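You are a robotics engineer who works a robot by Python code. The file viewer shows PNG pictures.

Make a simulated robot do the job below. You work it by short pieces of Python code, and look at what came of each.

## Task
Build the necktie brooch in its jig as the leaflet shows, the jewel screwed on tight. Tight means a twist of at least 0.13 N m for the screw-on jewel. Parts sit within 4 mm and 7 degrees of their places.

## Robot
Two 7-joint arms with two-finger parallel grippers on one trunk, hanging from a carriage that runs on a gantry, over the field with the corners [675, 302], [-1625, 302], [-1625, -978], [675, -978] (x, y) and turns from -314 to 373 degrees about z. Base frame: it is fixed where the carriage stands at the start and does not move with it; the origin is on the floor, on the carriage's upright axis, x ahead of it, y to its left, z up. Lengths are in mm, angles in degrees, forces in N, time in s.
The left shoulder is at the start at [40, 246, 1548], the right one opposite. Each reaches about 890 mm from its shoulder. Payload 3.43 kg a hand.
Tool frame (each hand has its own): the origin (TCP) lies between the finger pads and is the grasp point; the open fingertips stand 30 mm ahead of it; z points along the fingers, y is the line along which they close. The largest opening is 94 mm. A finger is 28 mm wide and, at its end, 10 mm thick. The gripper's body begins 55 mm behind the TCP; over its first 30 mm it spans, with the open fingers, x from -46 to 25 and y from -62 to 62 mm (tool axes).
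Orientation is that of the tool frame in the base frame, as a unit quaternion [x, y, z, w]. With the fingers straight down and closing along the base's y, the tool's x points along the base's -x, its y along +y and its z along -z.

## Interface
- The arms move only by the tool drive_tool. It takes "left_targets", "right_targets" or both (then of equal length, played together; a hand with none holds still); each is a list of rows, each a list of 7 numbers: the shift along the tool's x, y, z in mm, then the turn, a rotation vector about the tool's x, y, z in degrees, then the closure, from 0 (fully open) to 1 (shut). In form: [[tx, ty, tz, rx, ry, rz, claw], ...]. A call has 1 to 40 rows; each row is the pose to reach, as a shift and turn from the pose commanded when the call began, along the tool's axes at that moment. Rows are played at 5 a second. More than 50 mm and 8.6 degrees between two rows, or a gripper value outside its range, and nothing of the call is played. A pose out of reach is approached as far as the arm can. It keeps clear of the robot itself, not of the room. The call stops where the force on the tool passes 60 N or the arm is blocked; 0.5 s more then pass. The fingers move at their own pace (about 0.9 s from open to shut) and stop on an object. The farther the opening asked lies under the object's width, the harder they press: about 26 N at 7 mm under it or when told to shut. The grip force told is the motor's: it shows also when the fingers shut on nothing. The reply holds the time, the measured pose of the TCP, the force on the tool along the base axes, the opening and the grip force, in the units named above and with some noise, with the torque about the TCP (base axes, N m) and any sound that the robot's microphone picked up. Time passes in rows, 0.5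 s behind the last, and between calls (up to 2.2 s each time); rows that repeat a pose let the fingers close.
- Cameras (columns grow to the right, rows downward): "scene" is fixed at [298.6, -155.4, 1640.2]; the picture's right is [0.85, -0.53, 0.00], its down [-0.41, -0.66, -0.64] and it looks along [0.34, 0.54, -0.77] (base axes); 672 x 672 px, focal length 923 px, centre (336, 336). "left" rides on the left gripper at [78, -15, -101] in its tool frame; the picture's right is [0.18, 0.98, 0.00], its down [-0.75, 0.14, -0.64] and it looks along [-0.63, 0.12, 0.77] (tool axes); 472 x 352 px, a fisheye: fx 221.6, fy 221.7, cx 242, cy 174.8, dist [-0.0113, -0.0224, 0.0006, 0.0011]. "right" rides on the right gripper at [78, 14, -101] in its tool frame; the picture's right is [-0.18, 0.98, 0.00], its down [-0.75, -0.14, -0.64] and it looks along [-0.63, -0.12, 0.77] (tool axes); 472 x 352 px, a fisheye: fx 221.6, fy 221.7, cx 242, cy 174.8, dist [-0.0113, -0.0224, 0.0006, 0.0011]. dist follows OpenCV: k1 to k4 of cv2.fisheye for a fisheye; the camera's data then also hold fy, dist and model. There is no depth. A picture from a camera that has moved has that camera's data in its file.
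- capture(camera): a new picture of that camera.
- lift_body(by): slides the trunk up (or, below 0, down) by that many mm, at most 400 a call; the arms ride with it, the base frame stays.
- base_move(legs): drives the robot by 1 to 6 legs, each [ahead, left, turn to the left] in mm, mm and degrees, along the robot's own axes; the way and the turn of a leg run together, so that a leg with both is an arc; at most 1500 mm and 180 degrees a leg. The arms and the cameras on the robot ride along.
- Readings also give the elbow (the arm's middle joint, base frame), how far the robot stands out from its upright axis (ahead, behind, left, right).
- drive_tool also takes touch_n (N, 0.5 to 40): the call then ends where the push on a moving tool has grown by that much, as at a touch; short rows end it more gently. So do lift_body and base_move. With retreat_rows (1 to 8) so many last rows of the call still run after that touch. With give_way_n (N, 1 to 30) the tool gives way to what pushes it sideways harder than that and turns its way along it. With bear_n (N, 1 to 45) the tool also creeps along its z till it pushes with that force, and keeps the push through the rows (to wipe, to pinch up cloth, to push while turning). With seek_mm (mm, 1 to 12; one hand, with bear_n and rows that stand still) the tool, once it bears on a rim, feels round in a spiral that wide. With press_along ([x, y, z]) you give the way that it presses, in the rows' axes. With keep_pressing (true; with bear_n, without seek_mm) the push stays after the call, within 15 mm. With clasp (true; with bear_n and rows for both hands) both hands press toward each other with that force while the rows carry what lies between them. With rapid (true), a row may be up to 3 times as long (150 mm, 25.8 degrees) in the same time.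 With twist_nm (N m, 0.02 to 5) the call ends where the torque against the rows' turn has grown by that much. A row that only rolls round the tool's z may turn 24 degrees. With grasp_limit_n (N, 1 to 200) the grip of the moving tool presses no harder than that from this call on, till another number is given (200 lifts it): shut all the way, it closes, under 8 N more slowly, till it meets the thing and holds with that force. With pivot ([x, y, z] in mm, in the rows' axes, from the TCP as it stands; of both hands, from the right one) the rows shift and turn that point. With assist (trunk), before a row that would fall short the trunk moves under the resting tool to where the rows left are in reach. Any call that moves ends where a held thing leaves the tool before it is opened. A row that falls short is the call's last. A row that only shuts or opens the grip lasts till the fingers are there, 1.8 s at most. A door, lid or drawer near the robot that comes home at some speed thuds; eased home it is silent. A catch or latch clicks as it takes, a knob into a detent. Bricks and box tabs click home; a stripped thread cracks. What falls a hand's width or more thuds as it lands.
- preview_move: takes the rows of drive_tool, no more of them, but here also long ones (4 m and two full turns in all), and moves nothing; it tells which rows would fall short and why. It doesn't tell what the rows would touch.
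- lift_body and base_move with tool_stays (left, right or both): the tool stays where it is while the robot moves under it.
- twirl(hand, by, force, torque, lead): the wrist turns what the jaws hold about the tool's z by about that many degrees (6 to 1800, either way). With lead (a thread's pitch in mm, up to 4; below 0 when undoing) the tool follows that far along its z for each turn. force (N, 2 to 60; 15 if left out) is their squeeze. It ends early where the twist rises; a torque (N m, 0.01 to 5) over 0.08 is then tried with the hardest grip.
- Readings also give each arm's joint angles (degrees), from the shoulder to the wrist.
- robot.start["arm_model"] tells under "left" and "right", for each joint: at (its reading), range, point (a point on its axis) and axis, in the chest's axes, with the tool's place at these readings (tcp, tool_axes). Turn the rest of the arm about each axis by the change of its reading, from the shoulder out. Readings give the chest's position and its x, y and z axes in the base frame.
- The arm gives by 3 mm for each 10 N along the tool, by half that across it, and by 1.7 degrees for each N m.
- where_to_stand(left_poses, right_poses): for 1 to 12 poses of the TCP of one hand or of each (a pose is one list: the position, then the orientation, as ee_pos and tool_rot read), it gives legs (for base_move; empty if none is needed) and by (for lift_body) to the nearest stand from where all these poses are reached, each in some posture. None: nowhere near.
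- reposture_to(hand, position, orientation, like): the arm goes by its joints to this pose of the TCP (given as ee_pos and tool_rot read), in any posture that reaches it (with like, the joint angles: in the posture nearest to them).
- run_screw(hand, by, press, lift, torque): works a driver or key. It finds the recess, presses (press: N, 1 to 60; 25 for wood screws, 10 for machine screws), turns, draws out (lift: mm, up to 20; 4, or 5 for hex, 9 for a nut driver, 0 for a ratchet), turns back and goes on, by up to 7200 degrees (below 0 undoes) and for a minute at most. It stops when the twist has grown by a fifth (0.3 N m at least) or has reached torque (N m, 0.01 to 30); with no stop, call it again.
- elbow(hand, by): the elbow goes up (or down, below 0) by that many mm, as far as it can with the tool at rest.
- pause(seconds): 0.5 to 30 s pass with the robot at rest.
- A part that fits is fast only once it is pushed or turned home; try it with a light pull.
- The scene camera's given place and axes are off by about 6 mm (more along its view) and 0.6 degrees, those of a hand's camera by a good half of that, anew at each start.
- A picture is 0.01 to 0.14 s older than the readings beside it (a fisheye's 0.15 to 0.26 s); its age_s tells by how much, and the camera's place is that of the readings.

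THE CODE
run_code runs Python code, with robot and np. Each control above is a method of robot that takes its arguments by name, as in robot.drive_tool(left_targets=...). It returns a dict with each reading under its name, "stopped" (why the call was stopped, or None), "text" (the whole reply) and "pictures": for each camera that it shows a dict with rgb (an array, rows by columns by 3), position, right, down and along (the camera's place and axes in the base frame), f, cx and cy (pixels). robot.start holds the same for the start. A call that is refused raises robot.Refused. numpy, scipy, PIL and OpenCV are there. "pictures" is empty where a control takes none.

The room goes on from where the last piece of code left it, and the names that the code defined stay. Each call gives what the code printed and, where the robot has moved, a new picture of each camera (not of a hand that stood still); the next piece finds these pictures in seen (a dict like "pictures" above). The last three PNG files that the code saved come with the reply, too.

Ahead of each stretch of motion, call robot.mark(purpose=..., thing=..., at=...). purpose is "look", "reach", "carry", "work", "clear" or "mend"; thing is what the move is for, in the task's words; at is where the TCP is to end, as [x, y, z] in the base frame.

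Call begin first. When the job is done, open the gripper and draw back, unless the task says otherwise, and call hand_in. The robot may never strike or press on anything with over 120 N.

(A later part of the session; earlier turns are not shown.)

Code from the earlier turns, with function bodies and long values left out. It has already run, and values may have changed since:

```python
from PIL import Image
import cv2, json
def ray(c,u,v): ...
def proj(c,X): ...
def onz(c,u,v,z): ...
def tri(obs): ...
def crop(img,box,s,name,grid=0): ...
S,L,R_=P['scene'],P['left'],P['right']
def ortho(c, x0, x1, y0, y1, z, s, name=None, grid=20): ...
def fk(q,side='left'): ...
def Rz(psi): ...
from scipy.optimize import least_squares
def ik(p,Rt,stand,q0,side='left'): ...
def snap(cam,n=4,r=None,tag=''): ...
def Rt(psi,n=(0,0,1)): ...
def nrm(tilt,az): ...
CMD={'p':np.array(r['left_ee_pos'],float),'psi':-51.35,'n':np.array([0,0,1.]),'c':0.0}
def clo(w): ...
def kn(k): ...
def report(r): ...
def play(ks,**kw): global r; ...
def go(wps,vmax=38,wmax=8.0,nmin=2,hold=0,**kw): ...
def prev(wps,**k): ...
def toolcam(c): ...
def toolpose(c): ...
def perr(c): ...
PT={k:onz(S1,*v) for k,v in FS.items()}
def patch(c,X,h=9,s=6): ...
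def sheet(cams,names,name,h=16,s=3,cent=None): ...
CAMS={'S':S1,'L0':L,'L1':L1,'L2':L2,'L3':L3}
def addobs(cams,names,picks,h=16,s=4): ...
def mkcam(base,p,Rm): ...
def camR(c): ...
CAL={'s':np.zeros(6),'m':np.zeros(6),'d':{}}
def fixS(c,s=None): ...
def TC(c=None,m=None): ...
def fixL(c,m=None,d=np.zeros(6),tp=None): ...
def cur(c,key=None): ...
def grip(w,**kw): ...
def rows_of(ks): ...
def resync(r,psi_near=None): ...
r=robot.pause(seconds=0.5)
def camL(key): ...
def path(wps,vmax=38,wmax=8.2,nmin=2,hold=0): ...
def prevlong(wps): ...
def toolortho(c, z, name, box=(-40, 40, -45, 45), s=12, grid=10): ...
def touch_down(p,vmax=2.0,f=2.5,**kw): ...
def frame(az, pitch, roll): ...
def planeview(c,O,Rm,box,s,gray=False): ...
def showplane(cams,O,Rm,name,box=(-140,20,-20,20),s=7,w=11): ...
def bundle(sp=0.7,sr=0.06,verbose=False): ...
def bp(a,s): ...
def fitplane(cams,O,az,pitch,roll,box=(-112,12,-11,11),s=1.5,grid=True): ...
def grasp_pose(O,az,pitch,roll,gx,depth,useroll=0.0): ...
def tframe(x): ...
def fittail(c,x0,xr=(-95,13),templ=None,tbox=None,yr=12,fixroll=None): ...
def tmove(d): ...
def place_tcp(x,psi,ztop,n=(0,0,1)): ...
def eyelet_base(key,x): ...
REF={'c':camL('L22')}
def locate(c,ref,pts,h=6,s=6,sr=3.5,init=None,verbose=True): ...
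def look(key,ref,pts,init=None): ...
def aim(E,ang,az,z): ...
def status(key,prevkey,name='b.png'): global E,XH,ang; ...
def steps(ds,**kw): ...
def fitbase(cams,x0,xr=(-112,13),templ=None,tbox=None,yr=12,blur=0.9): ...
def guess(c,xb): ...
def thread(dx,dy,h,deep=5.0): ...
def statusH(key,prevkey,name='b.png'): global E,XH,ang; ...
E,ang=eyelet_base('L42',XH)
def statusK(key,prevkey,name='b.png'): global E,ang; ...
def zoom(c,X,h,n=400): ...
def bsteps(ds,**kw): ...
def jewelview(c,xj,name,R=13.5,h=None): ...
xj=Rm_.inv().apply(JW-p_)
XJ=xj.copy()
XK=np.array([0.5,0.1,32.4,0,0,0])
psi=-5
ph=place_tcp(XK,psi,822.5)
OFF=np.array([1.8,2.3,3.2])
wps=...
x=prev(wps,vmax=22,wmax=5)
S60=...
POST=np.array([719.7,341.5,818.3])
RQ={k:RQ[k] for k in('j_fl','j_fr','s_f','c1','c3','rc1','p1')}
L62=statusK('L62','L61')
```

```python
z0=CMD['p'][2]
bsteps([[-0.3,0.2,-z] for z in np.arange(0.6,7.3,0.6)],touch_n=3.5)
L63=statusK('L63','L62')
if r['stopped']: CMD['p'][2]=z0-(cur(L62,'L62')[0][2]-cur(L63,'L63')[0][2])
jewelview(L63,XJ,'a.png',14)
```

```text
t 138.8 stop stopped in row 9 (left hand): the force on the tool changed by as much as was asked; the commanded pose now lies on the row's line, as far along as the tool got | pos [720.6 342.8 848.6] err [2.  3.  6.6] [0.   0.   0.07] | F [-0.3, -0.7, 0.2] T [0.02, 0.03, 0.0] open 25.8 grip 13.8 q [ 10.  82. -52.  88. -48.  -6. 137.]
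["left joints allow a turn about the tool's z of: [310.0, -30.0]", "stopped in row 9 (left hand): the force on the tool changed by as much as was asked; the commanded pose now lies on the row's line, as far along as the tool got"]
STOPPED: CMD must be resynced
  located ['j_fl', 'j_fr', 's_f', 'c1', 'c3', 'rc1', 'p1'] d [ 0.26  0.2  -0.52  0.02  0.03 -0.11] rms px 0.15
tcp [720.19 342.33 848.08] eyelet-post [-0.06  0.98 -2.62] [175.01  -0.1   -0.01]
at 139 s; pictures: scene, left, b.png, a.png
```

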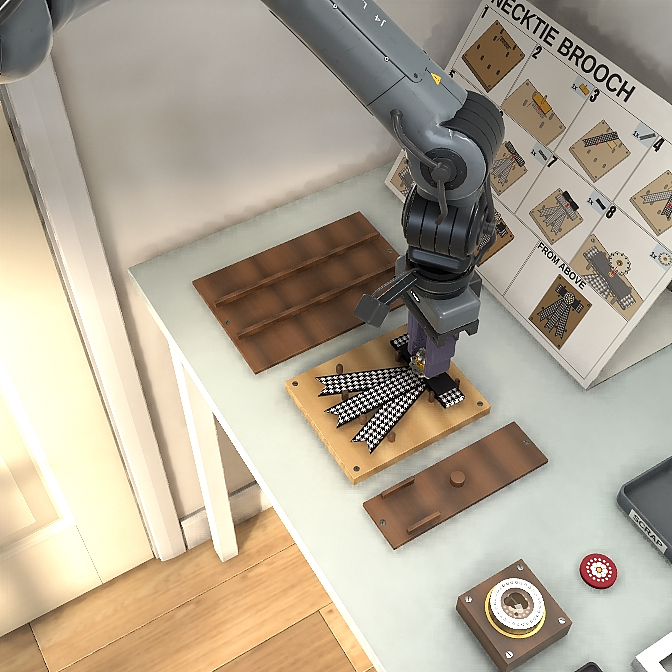

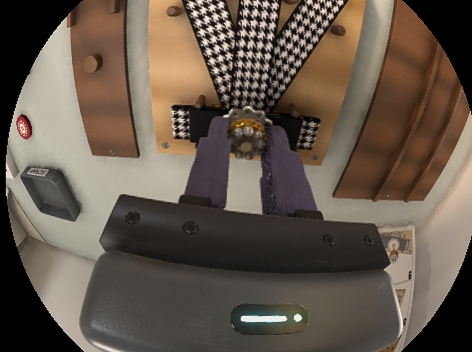

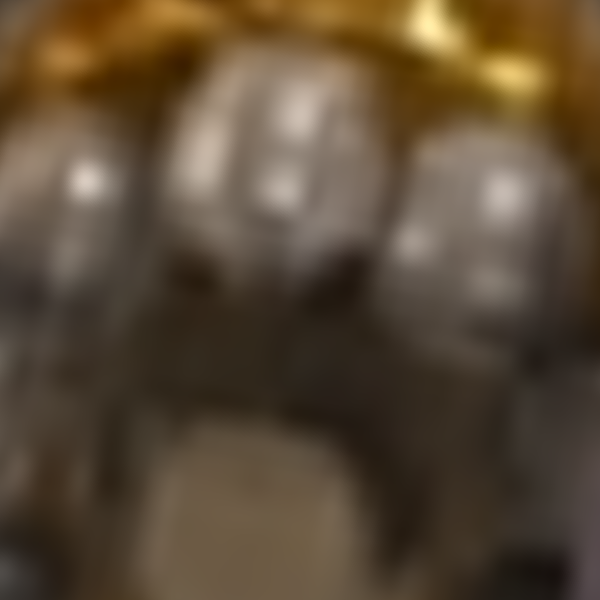

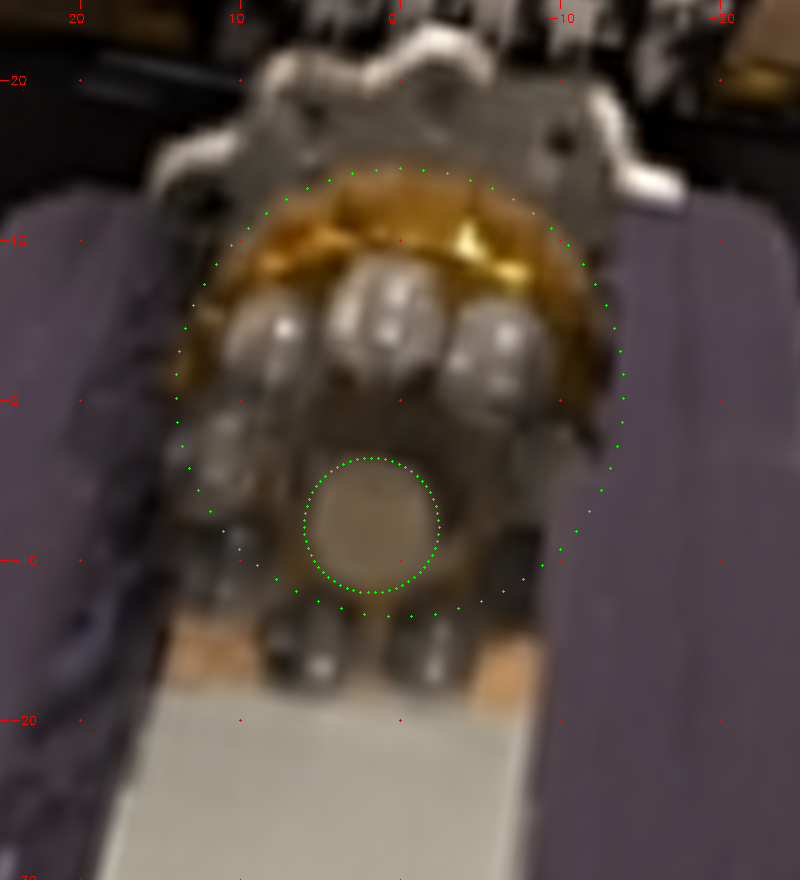

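```python
robot.mark(purpose='work',thing='screw-on jewel, screwed tight',at=[720,341.5,845])
rows=[[0,-0.4,0,0,0,0,1.0],[0,-0.4,0,0,0,0,1.0]]+[[0,-0.4,0,0,0,float(a),1.0] for a in (6,18,34,52,70,88,106,124,142,158,172,180)]
print(robot.preview_move(left_targets=rows)['text'])
r=robot.drive_tool(left_targets=rows,bear_n=3,twist_nm=0.15,pivot=[0.5,0.1,0])
print(r['text'])
CMD['p']=tmove([1.0,-0.2,0]);CMD['psi']-=180
if r['stopped']: resync(r,-95)
REF['c']=camL('L37');RQ={k:PT[k].copy() for k in('j_nl','j_fr','s_f')};RQ.update(c3=np.array([755.5,267.3,793.2]),p1=np.array([636,397,799.]),st=np.array([668,213,791.]),rc1=np.array([771,183,784.]))
L64=statusK('L64','zero');S64=snap('scene',6,r)
jewelview(L64,XJ,'a.png',14)
crop(S64['rgb'],(385,315,475,415),10,'c.png',10)
```

```text
every row is in reach
clock: 142.0
left_ee_pos: [718.5, 343.5, 847.9]
left_tool_rot: [0.999, -0.044, -0.001, 0.001]
left_ft_force: [-1.0, 1.1, 3.6]
left_torque: [-0.06, 0.02, 0.0]
left_opening: 25.8
left_grasp_force: 14.1
left_joint angles: [16.7, 83.2, -60.2, 88.9, -46.5, -5.6, -42.5]
left_elbow: [588.3, 505.9, 1314.5]
right_ee_pos: [390.8, -154.4, 872.5]
right_tool_rot: [0.434, 0.901, 0.0, 0.0]
right_ft_force: [-0.3, 0.0, 0.5]
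right_torque: [0.02, 0.01, -0.01]
right_opening: 93.9
right_grasp_force: 0.0
right_joint angles: [15.4, -9.0, -31.4, 77.6, 5.6, -95.4, 27.0]
right_elbow: [50.9, -30.9, 1057.6]
left joints allow a turn about the tool's z of: [130.0, -210.0]
trunk travel left (down, up): [-605.0, 176.0]
robot x, y, heading: [91.8, 199.6, -51.5]
stands out: [515.0, 94.0, 671.0, 312.0]
chest position: [91.9, 200.3, 1372.6]
chest axes: [[0.6239, -0.7815, 0.0001], [0.7815, 0.6239, 0.0001], [-0.0001, 0.0, 1.0]]
  located ['rc1'] d [ 1.51 -0.7   0.49 -0.01 -0.01  0.27] rms px 0.01
tcp [720.42 341.44 848.77] eyelet-post [ 1.15 -0.23 -1.93] [-4.73  0.11 -0.07]
at 142 s; pictures: scene, left, b.png, a.png, c.png
```

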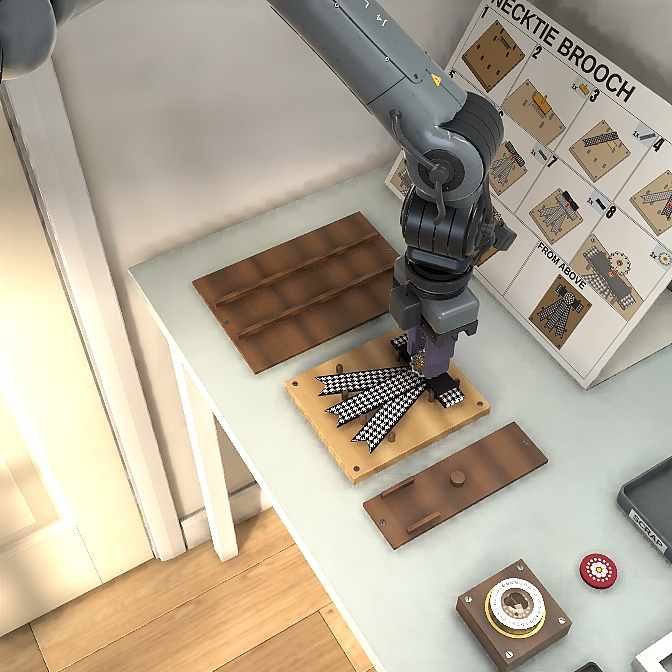

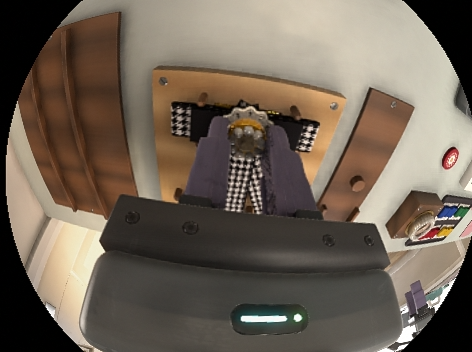

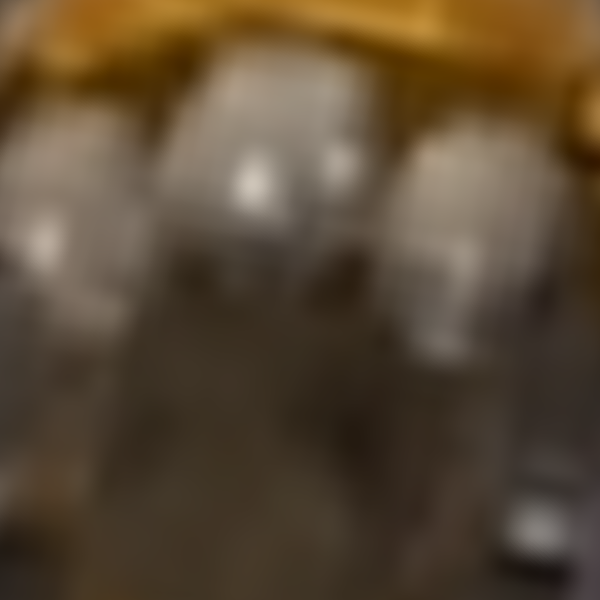

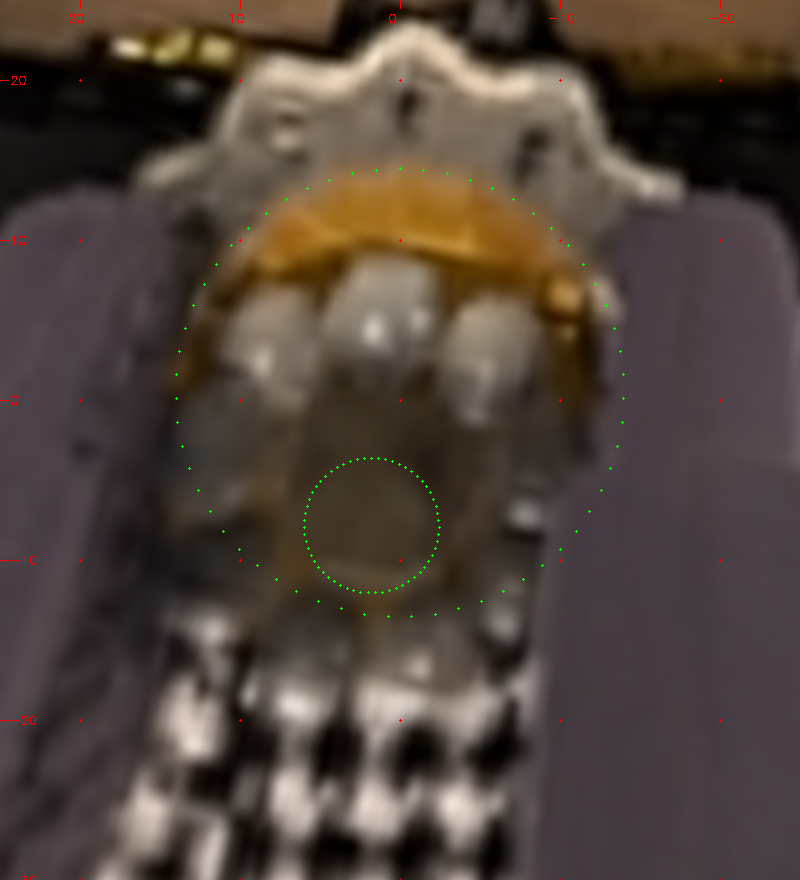

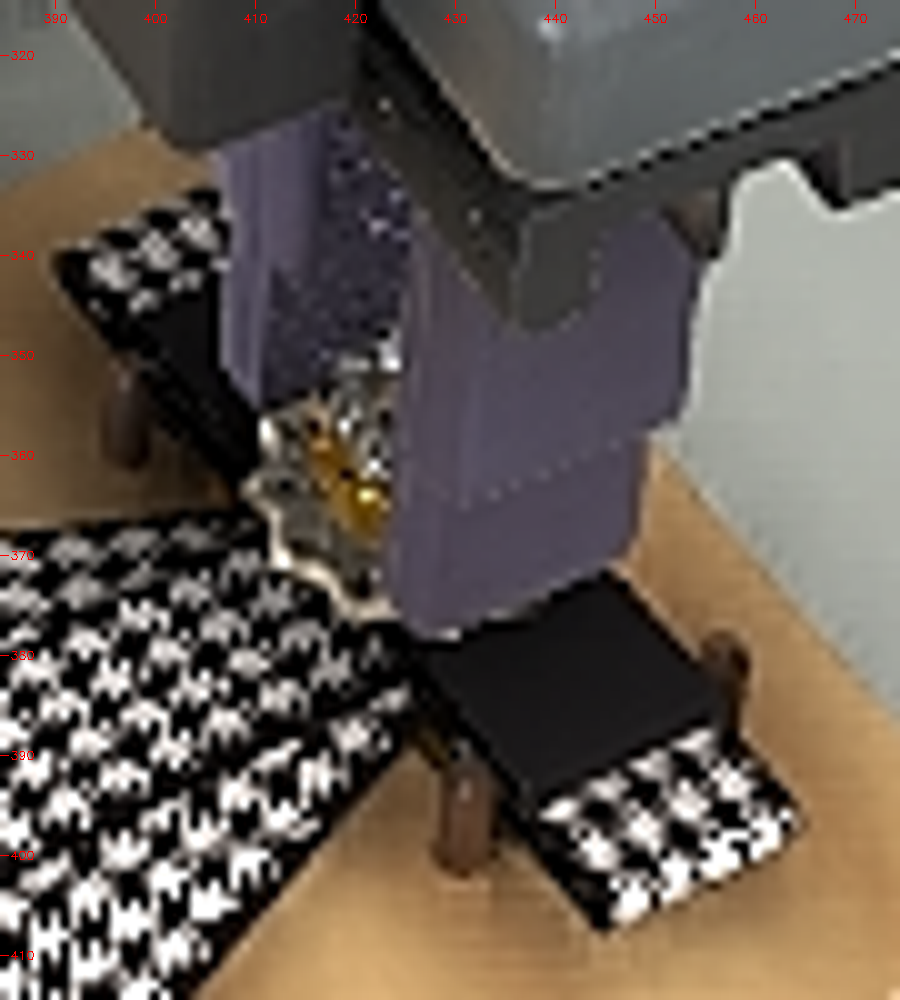

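```python
L65=snap('left',8,r,'L65');CAMS['L65']=L65;S65=snap('scene',8,r)
VC={'L65':fixL(L65)};NM=['j_fl','j_fr','s_f','s_n','j_nl','r_f'];sheet(VC,NM,'a.png',8,12)
a=ortho(fixL(L65),690,770,260,425,793.2,7,None,10);Image.fromarray((255*(a/255.)**0.7).astype(np.uint8)).save('b.png')
Image.fromarray(np.hstack([cv2.resize(c['rgb'][325:420,380:480],None,fx=6,fy=6,interpolation=cv2.INTER_CUBIC) for c in(S60,S65)])).save('c.png')
```

```text
at 142 s; pictures: a.png, b.png, c.png
```

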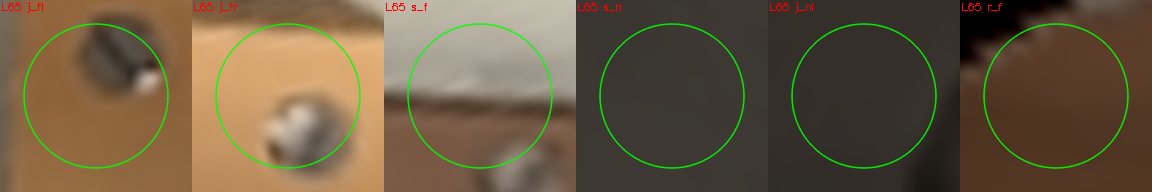

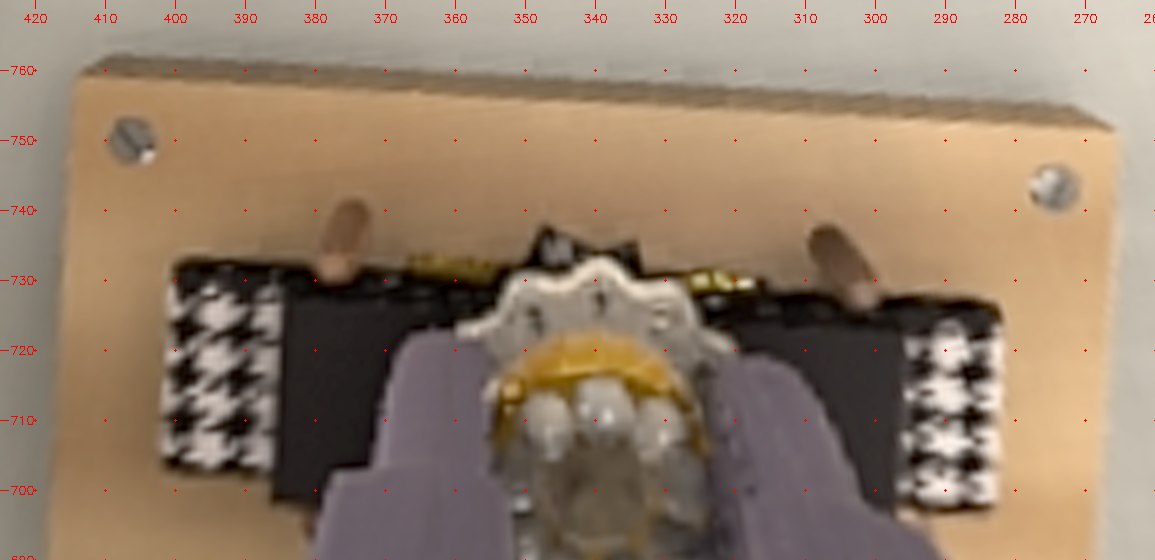

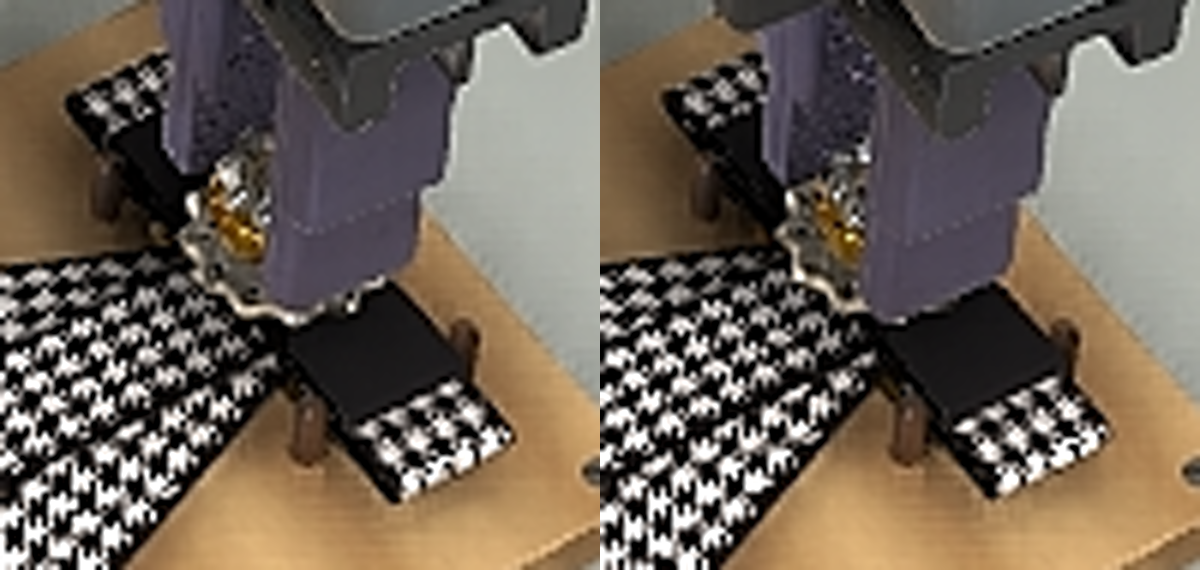

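```python
def pnp(c,obs):
    def f(x): return np.r_[((proj(fixL(c,None,x),np.array([o[0] for o in obs]))-np.array([o[1] for o in obs]))/0.25).ravel(),x/[2,2,2,.12,.12,3]]
    return least_squares(f,np.zeros(6)).x
c=fixL(L65)
d=pnp(L65,[(PT[k],proj(c,PT[k]+[-(v-96)/12,-(u-96-192*i)/12,0])) for i,(k,u,v) in enumerate((('j_fl',119,56),('j_fr',307,134),('s_f',530,178)))])
RQ={k:PT[k].copy() for k in('j_fl','j_fr','s_f')};RQ.update(st=np.array([668,213,791.]),rc1=np.array([771,183,784.]))
CAL['d']['L65']=d;print(d.round(2),cur(L65,'L65')[0].round(2))
sh=Rt(CMD['psi']).inv().apply([0,-1.2,0]);print(sh)
rows=[[float(sh[0]),float(sh[1]),0,0,0,float(a),1.0] for a in (0,6,18,34,52,70,86,98,105)]
print(robot.preview_move(left_targets=rows)['text'])
r=robot.drive_tool(left_targets=rows,bear_n=4,twist_nm=0.15,pivot=[0.5,0.1,0])
CMD['p']=CMD['p']+[0.7,-0.8,0];CMD['psi']-=105
report(r)
if r['stopped']: resync(r,-240)
r=robot.pause(seconds=0.5);report(r)
L66=snap('left',8,r,'L66');CAMS['L66']=L66;S66=snap('scene',8,r);perr(L66)
VC={'L66':fixL(L66)};NM=['j_fl','j_fr','j_nr','j_nl','r_f'];sheet(VC,NM,'a.png',8,12)
jewelview(L66,XJ,'b.png',14)
crop(S66['rgb'],(385,315,475,415),10,'c.png',10)
```

```text
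[-0.2   0.3  -0.53  0.15  0.02  2.91] [718.71 342.44 847.74]
[0.10458689 1.19543364 0.        ]
every row is in reach
t 144.2 stop None | pos [719.7 343.6 848.1] err [1.4 4.8 2.9] [ 0.29 -0.22 -0.2 ] | F [0.1, 1.3, 3.4] T [0.05, -0.01, 0.02] open 25.8 grip 13.7 q [  21.   83.  -65.   89.  -46.   -6. -147.]
["left joints allow a turn about the tool's z of: [20.0, -320.0]"]
t 144.7 stop None | pos [719.7 343.6 848.1] err [1.4 4.8 2.9] [ 0.29 -0.22 -0.2 ] | F [0.6, 1.3, 2.6] T [0.0, -0.03, 0.01] open 25.8 grip 14.2 q [  21.   83.  -65.   89.  -46.   -6. -147.]
  cam-derived [720.14 343.06 847.8 ] err [1.86 4.21 2.6 ] [ 0.33 -0.21 -0.02]
at 145 s; pictures: scene, left, a.png, b.png, c.png
```

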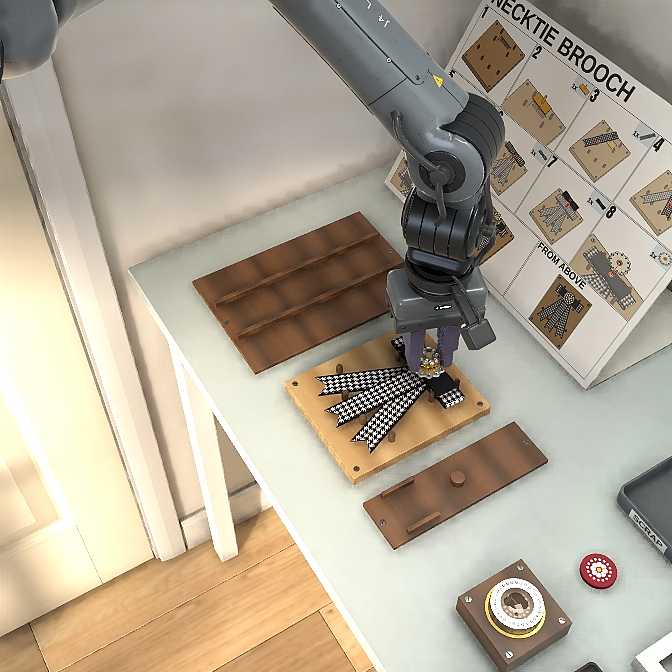

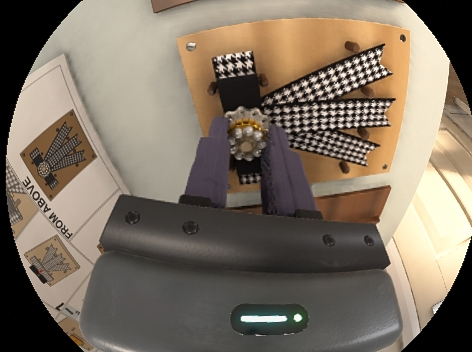

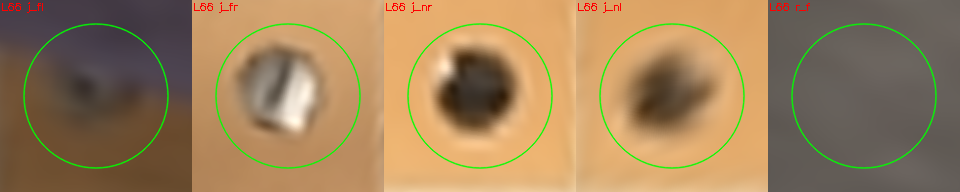

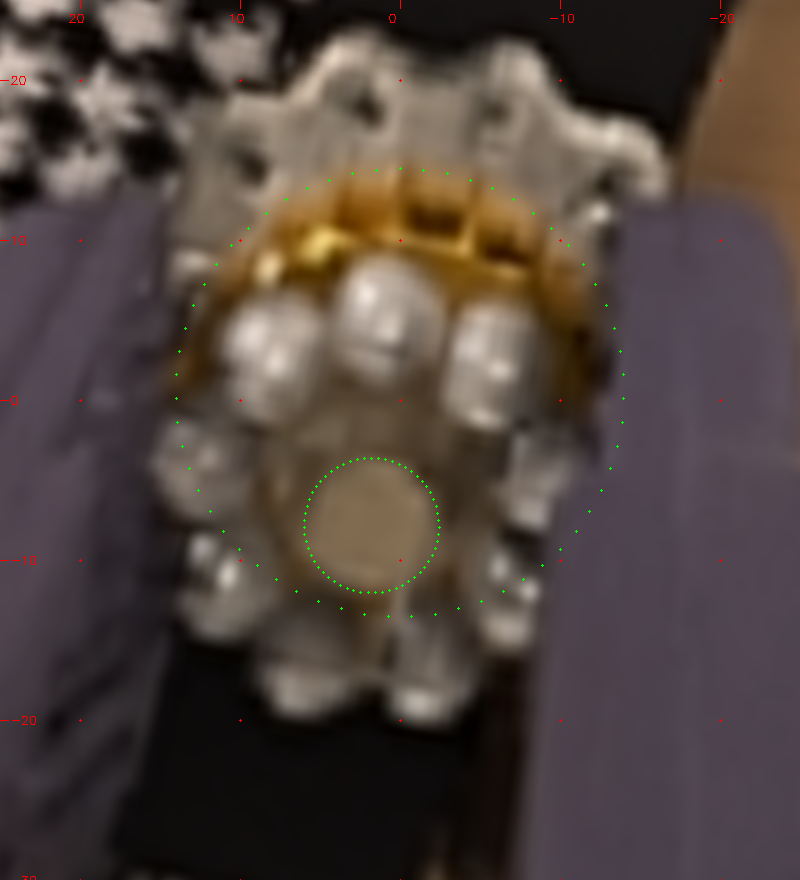

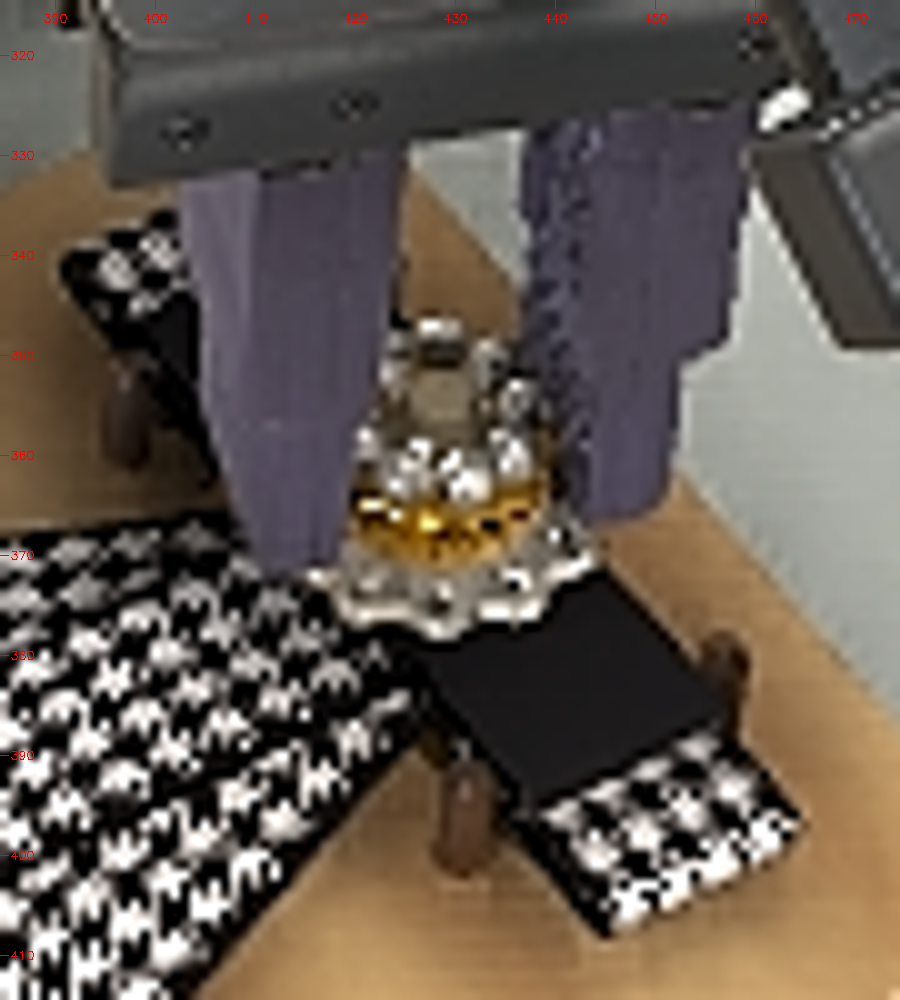

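```python
c=fixL(L66)
d=pnp(L66,[(PT[k],proj(c,PT[k]+[-(v-96)/12,-(u-96-192*i)/12,0])) for i,k,u,v in ((1,'j_fr',279,89),(2,'j_nr',475,89),(3,'j_nl',670,94))])
CAL['d']['L66']=d;print(d.round(2),cur(L66,'L66')[0].round(2))
r=robot.twirl(hand='left',by=540,force=15,torque=0.18,lead=0.8)
print(r['text'])
resync(r,-200);CMD['c']=clo(r['left_opening'])
L67=snap('left',8,r,'L67');CAMS['L67']=L67;S67=snap('scene',8,r);perr(L67)
VC={'L67':fixL(L67)};NM=['j_fl','j_fr','j_nr','j_nl','s_f'];sheet(VC,NM,'a.png',8,12)
jewelview(L67,XJ,'b.png',14)
crop(S67['rgb'],(385,315,475,415),10,'c.png',10)
```

```text
[-0.35 -0.71  0.01  0.01  0.01 -0.16] [719.79 342.35 847.81]
clock: 168.9
left_ee_pos: [719.2, 341.8, 846.6]
left_tool_rot: [-0.571, 0.821, -0.001, 0.005]
left_ft_force: [1.0, -0.2, 0.5]
left_mean force: [-0.01, -0.17, -0.22]
left_torque: [0.0, -0.01, -0.02]
left_opening: 41.0
left_grasp_force: 0.1
left_joint angles: [13.8, 82.8, -56.9, 89.0, -46.7, -6.9, -148.0]
left_elbow: [587.9, 504.6, 1310.6]
right_ee_pos: [390.6, -154.4, 872.4]
right_tool_rot: [0.434, 0.901, 0.0, 0.0]
right_ft_force: [0.4, 0.6, -0.1]
right_mean force: [0.09, 0.27, 0.15]
right_torque: [-0.01, 0.02, 0.01]
right_opening: 93.9
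right_grasp_force: 0.1
right_joint angles: [15.4, -9.0, -31.4, 77.6, 5.6, -95.4, 27.0]
right_elbow: [50.9, -30.9, 1057.6]
trunk travel left (down, up): [-605.0, 176.0]
robot x, y, heading: [91.8, 199.5, -51.5]
stands out: [515.0, 94.0, 639.0, 312.0]
chest position: [91.8, 200.3, 1372.6]
chest axes: [[0.6239, -0.7815, 0.0], [0.7815, 0.6239, 0.0], [0.0, 0.0, 1.0]]
fingers rolled: 540.0
strokes: 4
resync {'p': array([719.2, 341.8, 846.6]), 'psi': np.float64(-290.36329102745356), 'n': array([-0.00935099, -0.00406756,  0.99994801]), 'c': np.float64(1.0)}
  cam-derived [718.7  341.38 845.27] err [-0.5  -0.42 -1.33] [-0.05  0.04 -0.14]
at 169 s; pictures: scene, left, a.png, b.png, c.png
```

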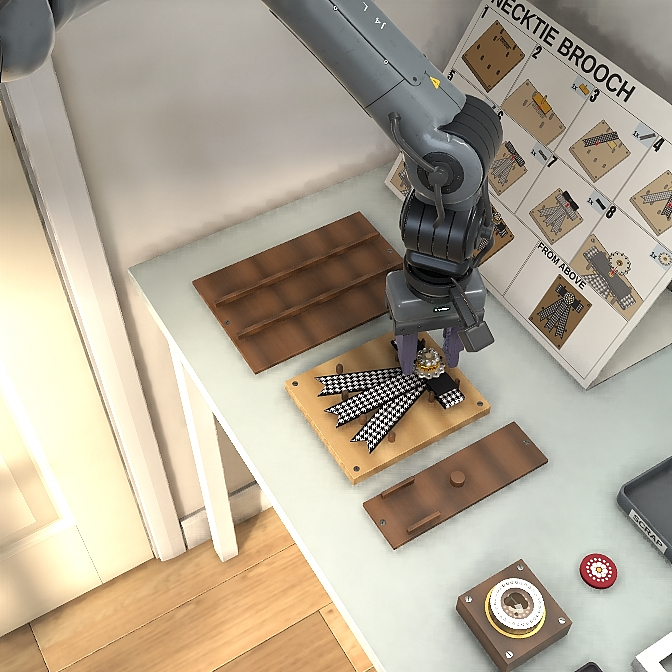

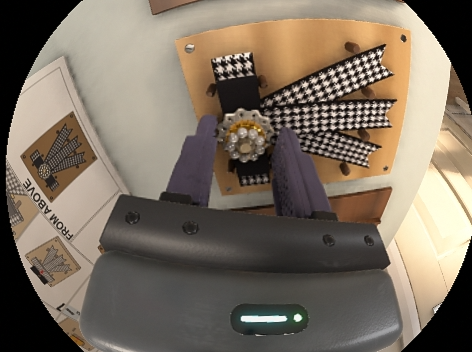

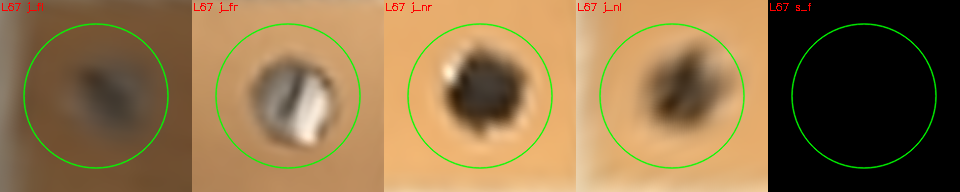

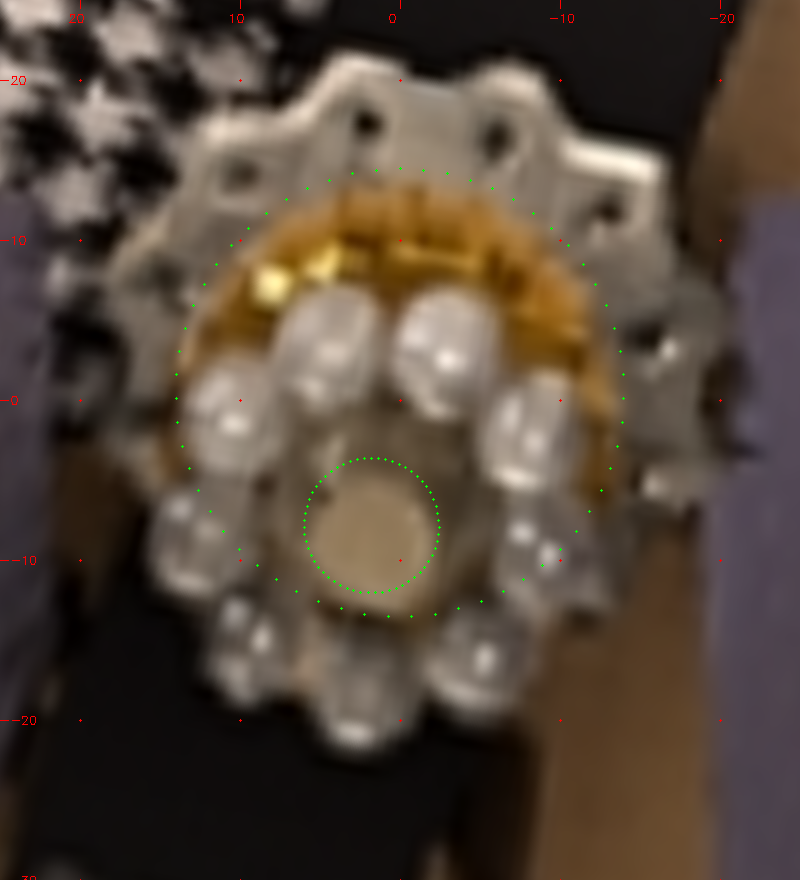

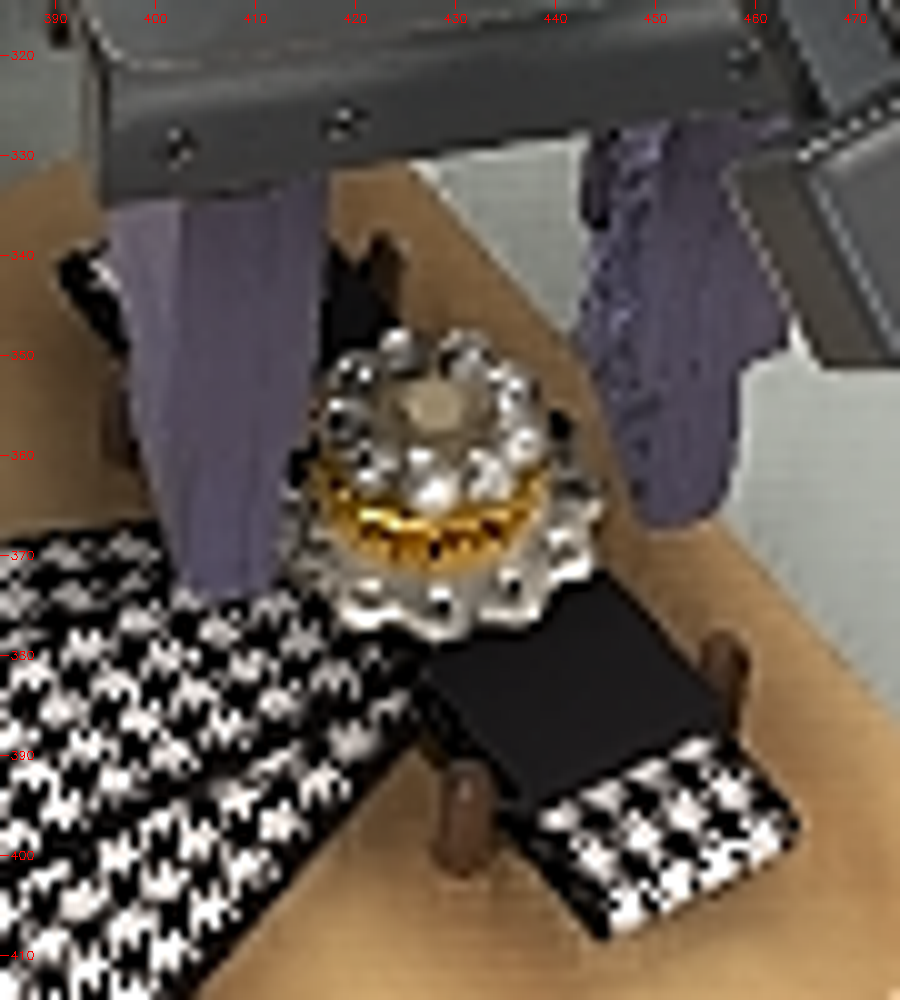

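```python
def pnp_sheet(key,picks):
    c=fixL(CAMS[key])
    d=pnp(CAMS[key],[(PT[k],proj(c,PT[k]+[-(v-96)/12,-(u-96-192*i)/12,0])) for i,k,u,v in picks])
    CAL['d'][key]=d;print(key,d.round(2),'tcp',cur(CAMS[key],key)[0].round(2))
pnp_sheet('L67',((0,'j_fl',105,95),(1,'j_fr',293,103),(2,'j_nr',483,90),(3,'j_nl',685,90)))
def facet(key,uv,suv):
    X,e=tri([(camL(key),*proj(TC(CAMS[key]),np.array([25-uv[1]/16,25-uv[0]/16,32.4]))),(fixS(S),*suv)]);print(key,'facet',X.round(2),e,'bottom z',round(X[2]-13.1,2))
facet('L66',(371,526),(428.6,354.5));facet('L67',(372,545),(427.8,355.5))
def lace(key,uv,suv):
    X,e=tri([(camL(key),*proj(TC(CAMS[key]),np.array([25-uv[1]/16,25-uv[0]/16,32.4]))),(fixS(S),*suv)]);print(key,'lace hole',X.round(2),e)
lace('L67',(497,136),(440.7,369))
lace('L67',(367,124),(435.5,373.2))
```

```text
L67 [ 0.23  0.41  0.68 -0.05  0.07  0.09] tcp [718.93 341.79 845.95]
L66 facet [719.66 341.83 828.23] [0.36, 0.36] bottom z 815.13
L67 facet [719.38 342.66 825.7 ] [0.34, 0.34] bottom z 812.6
L67 lace hole [717.5  315.97 831.38] [0.24, 0.24]
L67 lace hole [711.1  317.94 827.74] [1.68, 1.68]
at 169 s; pictures: none, as the robot has not moved
```

```python
r=robot.twirl(hand='left',by=945,force=15,torque=0.18,lead=0.8)
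report(r)
resync(r,-230);CMD['c']=clo(r['left_opening'])
L68=snap('left',8,r,'L68');CAMS['L68']=L68;S68=snap('scene',8,r);perr(L68)
VC={'L68':fixL(L68)};NM=['j_fl','j_fr','j_nr','j_nl','s_f'];sheet(VC,NM,'a.png',8,12)
jewelview(L68,XJ,'b.png',14)
crop(S68['rgb'],(385,315,475,415),10,'c.png',10)
```

```text
t 192.9 stop the twist at the wrist rose to the torque asked for | pos [719.3 341.7 846.5] err [ 0.1 -0.1 -0.1] [-0.29 -0.02 93.81] | F [0.0, 0.3, 0.0] T [-0.01, 0.0, 0.0] open 41.0 grip 0.1 q [  6.  82. -48.  88. -49.  -7. -56.]
['fingers rolled: 265.0', 'strokes: 4', 'stopped: the twist at the wrist rose to the torque asked for']
resync {'p': array([719.3, 341.7, 846.5]), 'psi': np.float64(-196.5517856541504), 'n': array([ 0.00111506, -0.00622274,  0.99998002]), 'c': 0.5638297872340425}
  cam-derived [719.47 342.58 845.29] err [ 0.17  0.88 -1.21] [-0.03 -0.1  -0.05]
at 193 s; pictures: scene, left, a.png, b.png, c.png
```

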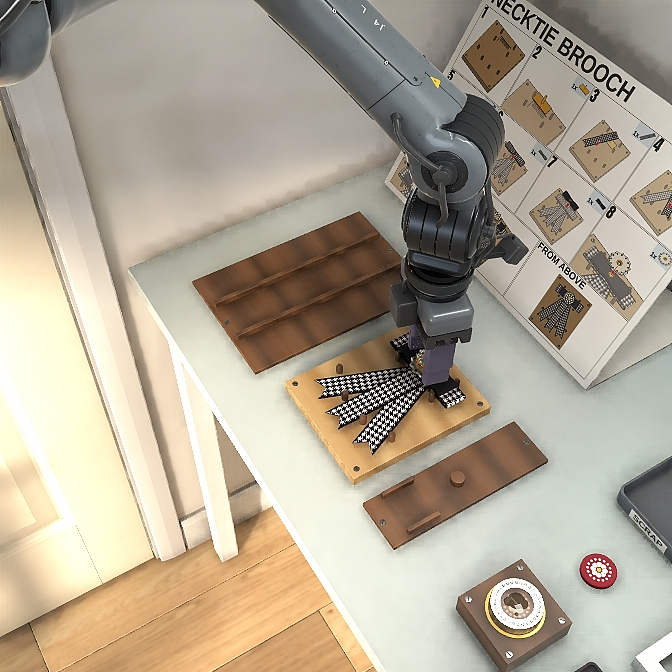

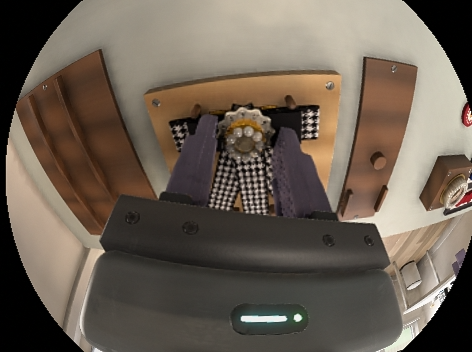

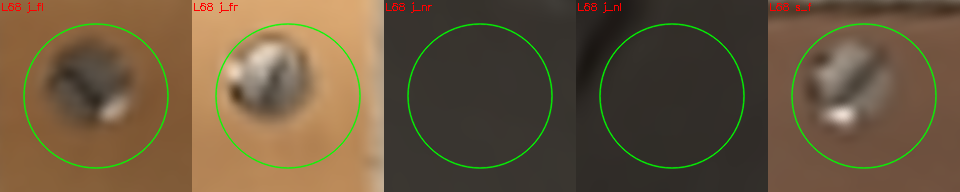

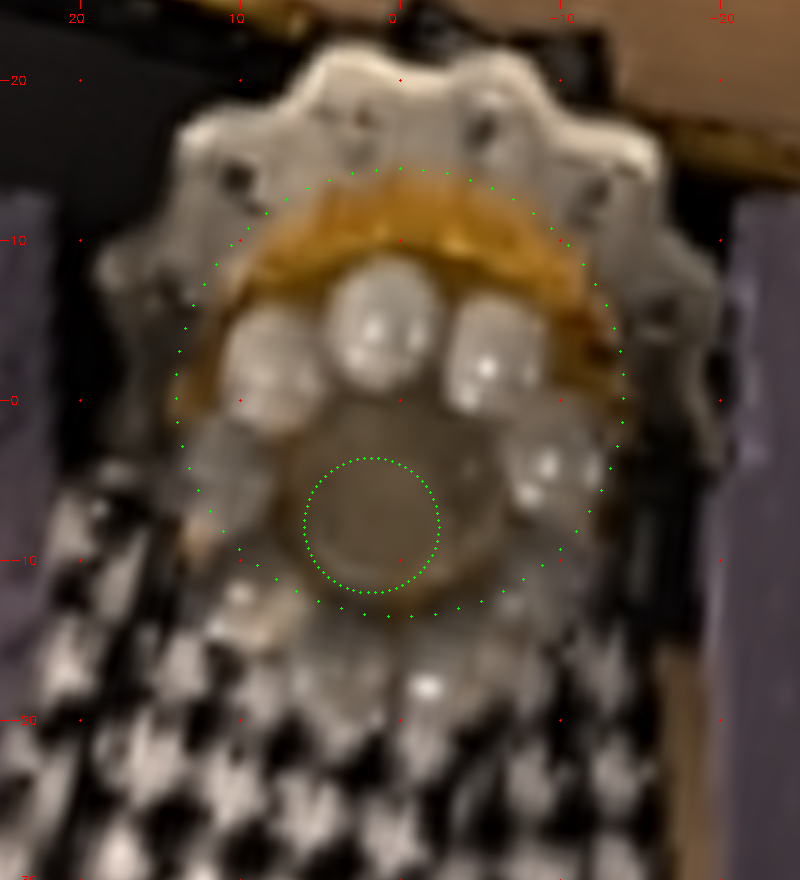

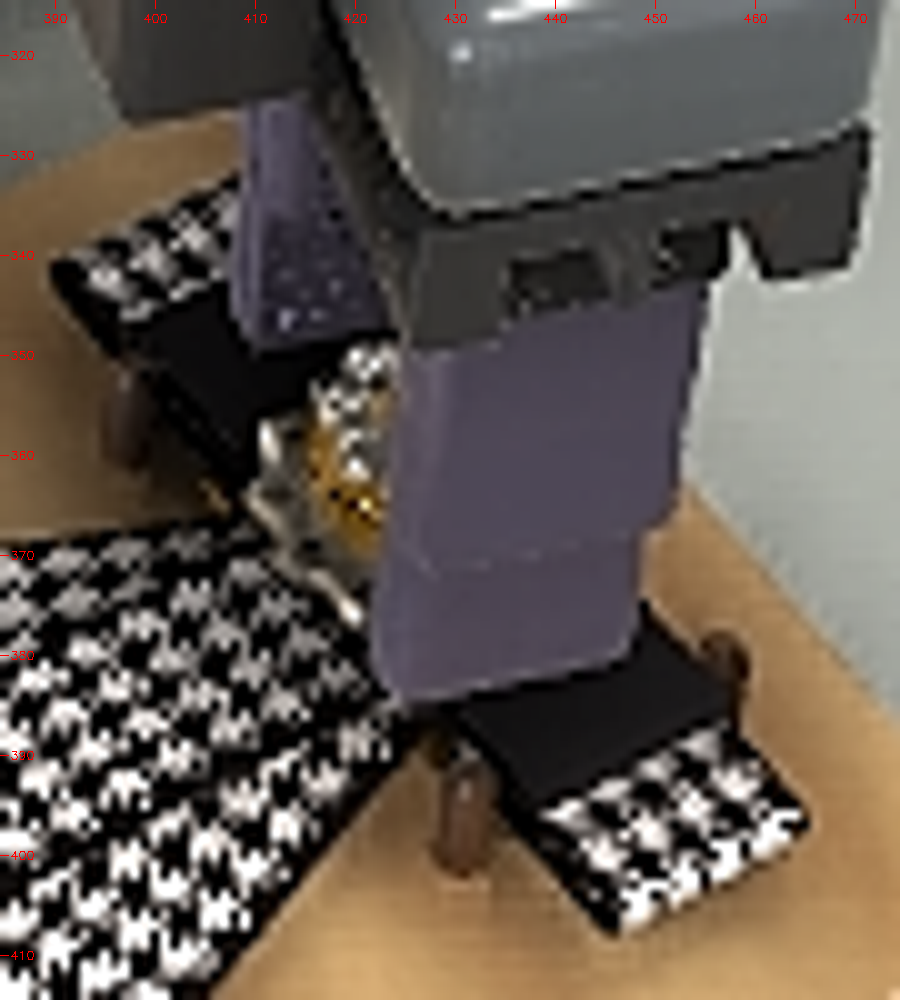

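```python
pnp_sheet('L68',((0,'j_fl',89,82),(1,'j_fr',270,77),(4,'s_f',850,82)))
wps=[(CMD['p']+[0,0,32],None,None,None),([680,410,925],None,(0,0,1),clo(60))]
x=prev(wps,vmax=30)
if 'every row' in x['text']:
    robot.mark(purpose='clear',thing='finished brooch',at=[680,410,925])
    go(wps,vmax=30,hold=2)
    L69=snap('left',8,r,'L69');CAMS['L69']=L69;S69=snap('scene',8,r);perr(L69)
    VC={'L69':fixL(L69)};NM=['j_fl','j_fr','j_nr','j_nl','s_f'];sheet(VC,NM,'a.png',8,12)
    ortho(fixS(S69),565,770,245,430,800,5,'b.png',10)
    Image.fromarray(np.hstack([ortho(c,690,750,312,372,822,7,None,10) for c in(fixS(S69),camL('L68'),fixL(L69))])).save('c.png')
```

```text
L68 [-1.05 -1.04  0.74  0.06  0.01 -0.06] tcp [718.41 341.54 846.03]
7 every row is in reach
t 194.8 stop None | pos [678.7 410.4 923.8] err [-1.3  0.4 -1.2] [ 0.08 -0.24  0.23] | F [0.4, -0.7, 0.1] T [-0.01, 0.01, 0.02] open 59.1 grip 0.1 q [  0. 105. -59. 108. -30.  -0. -46.]
["left joints allow a turn about the tool's z of: [130.0, -220.0]"]
  cam-derived [678.14 409.6  923.35] err [-1.86 -0.4  -1.65] [ 0.2  -0.06  0.35]
at 195 s; pictures: scene, left, a.png, b.png, c.png
```

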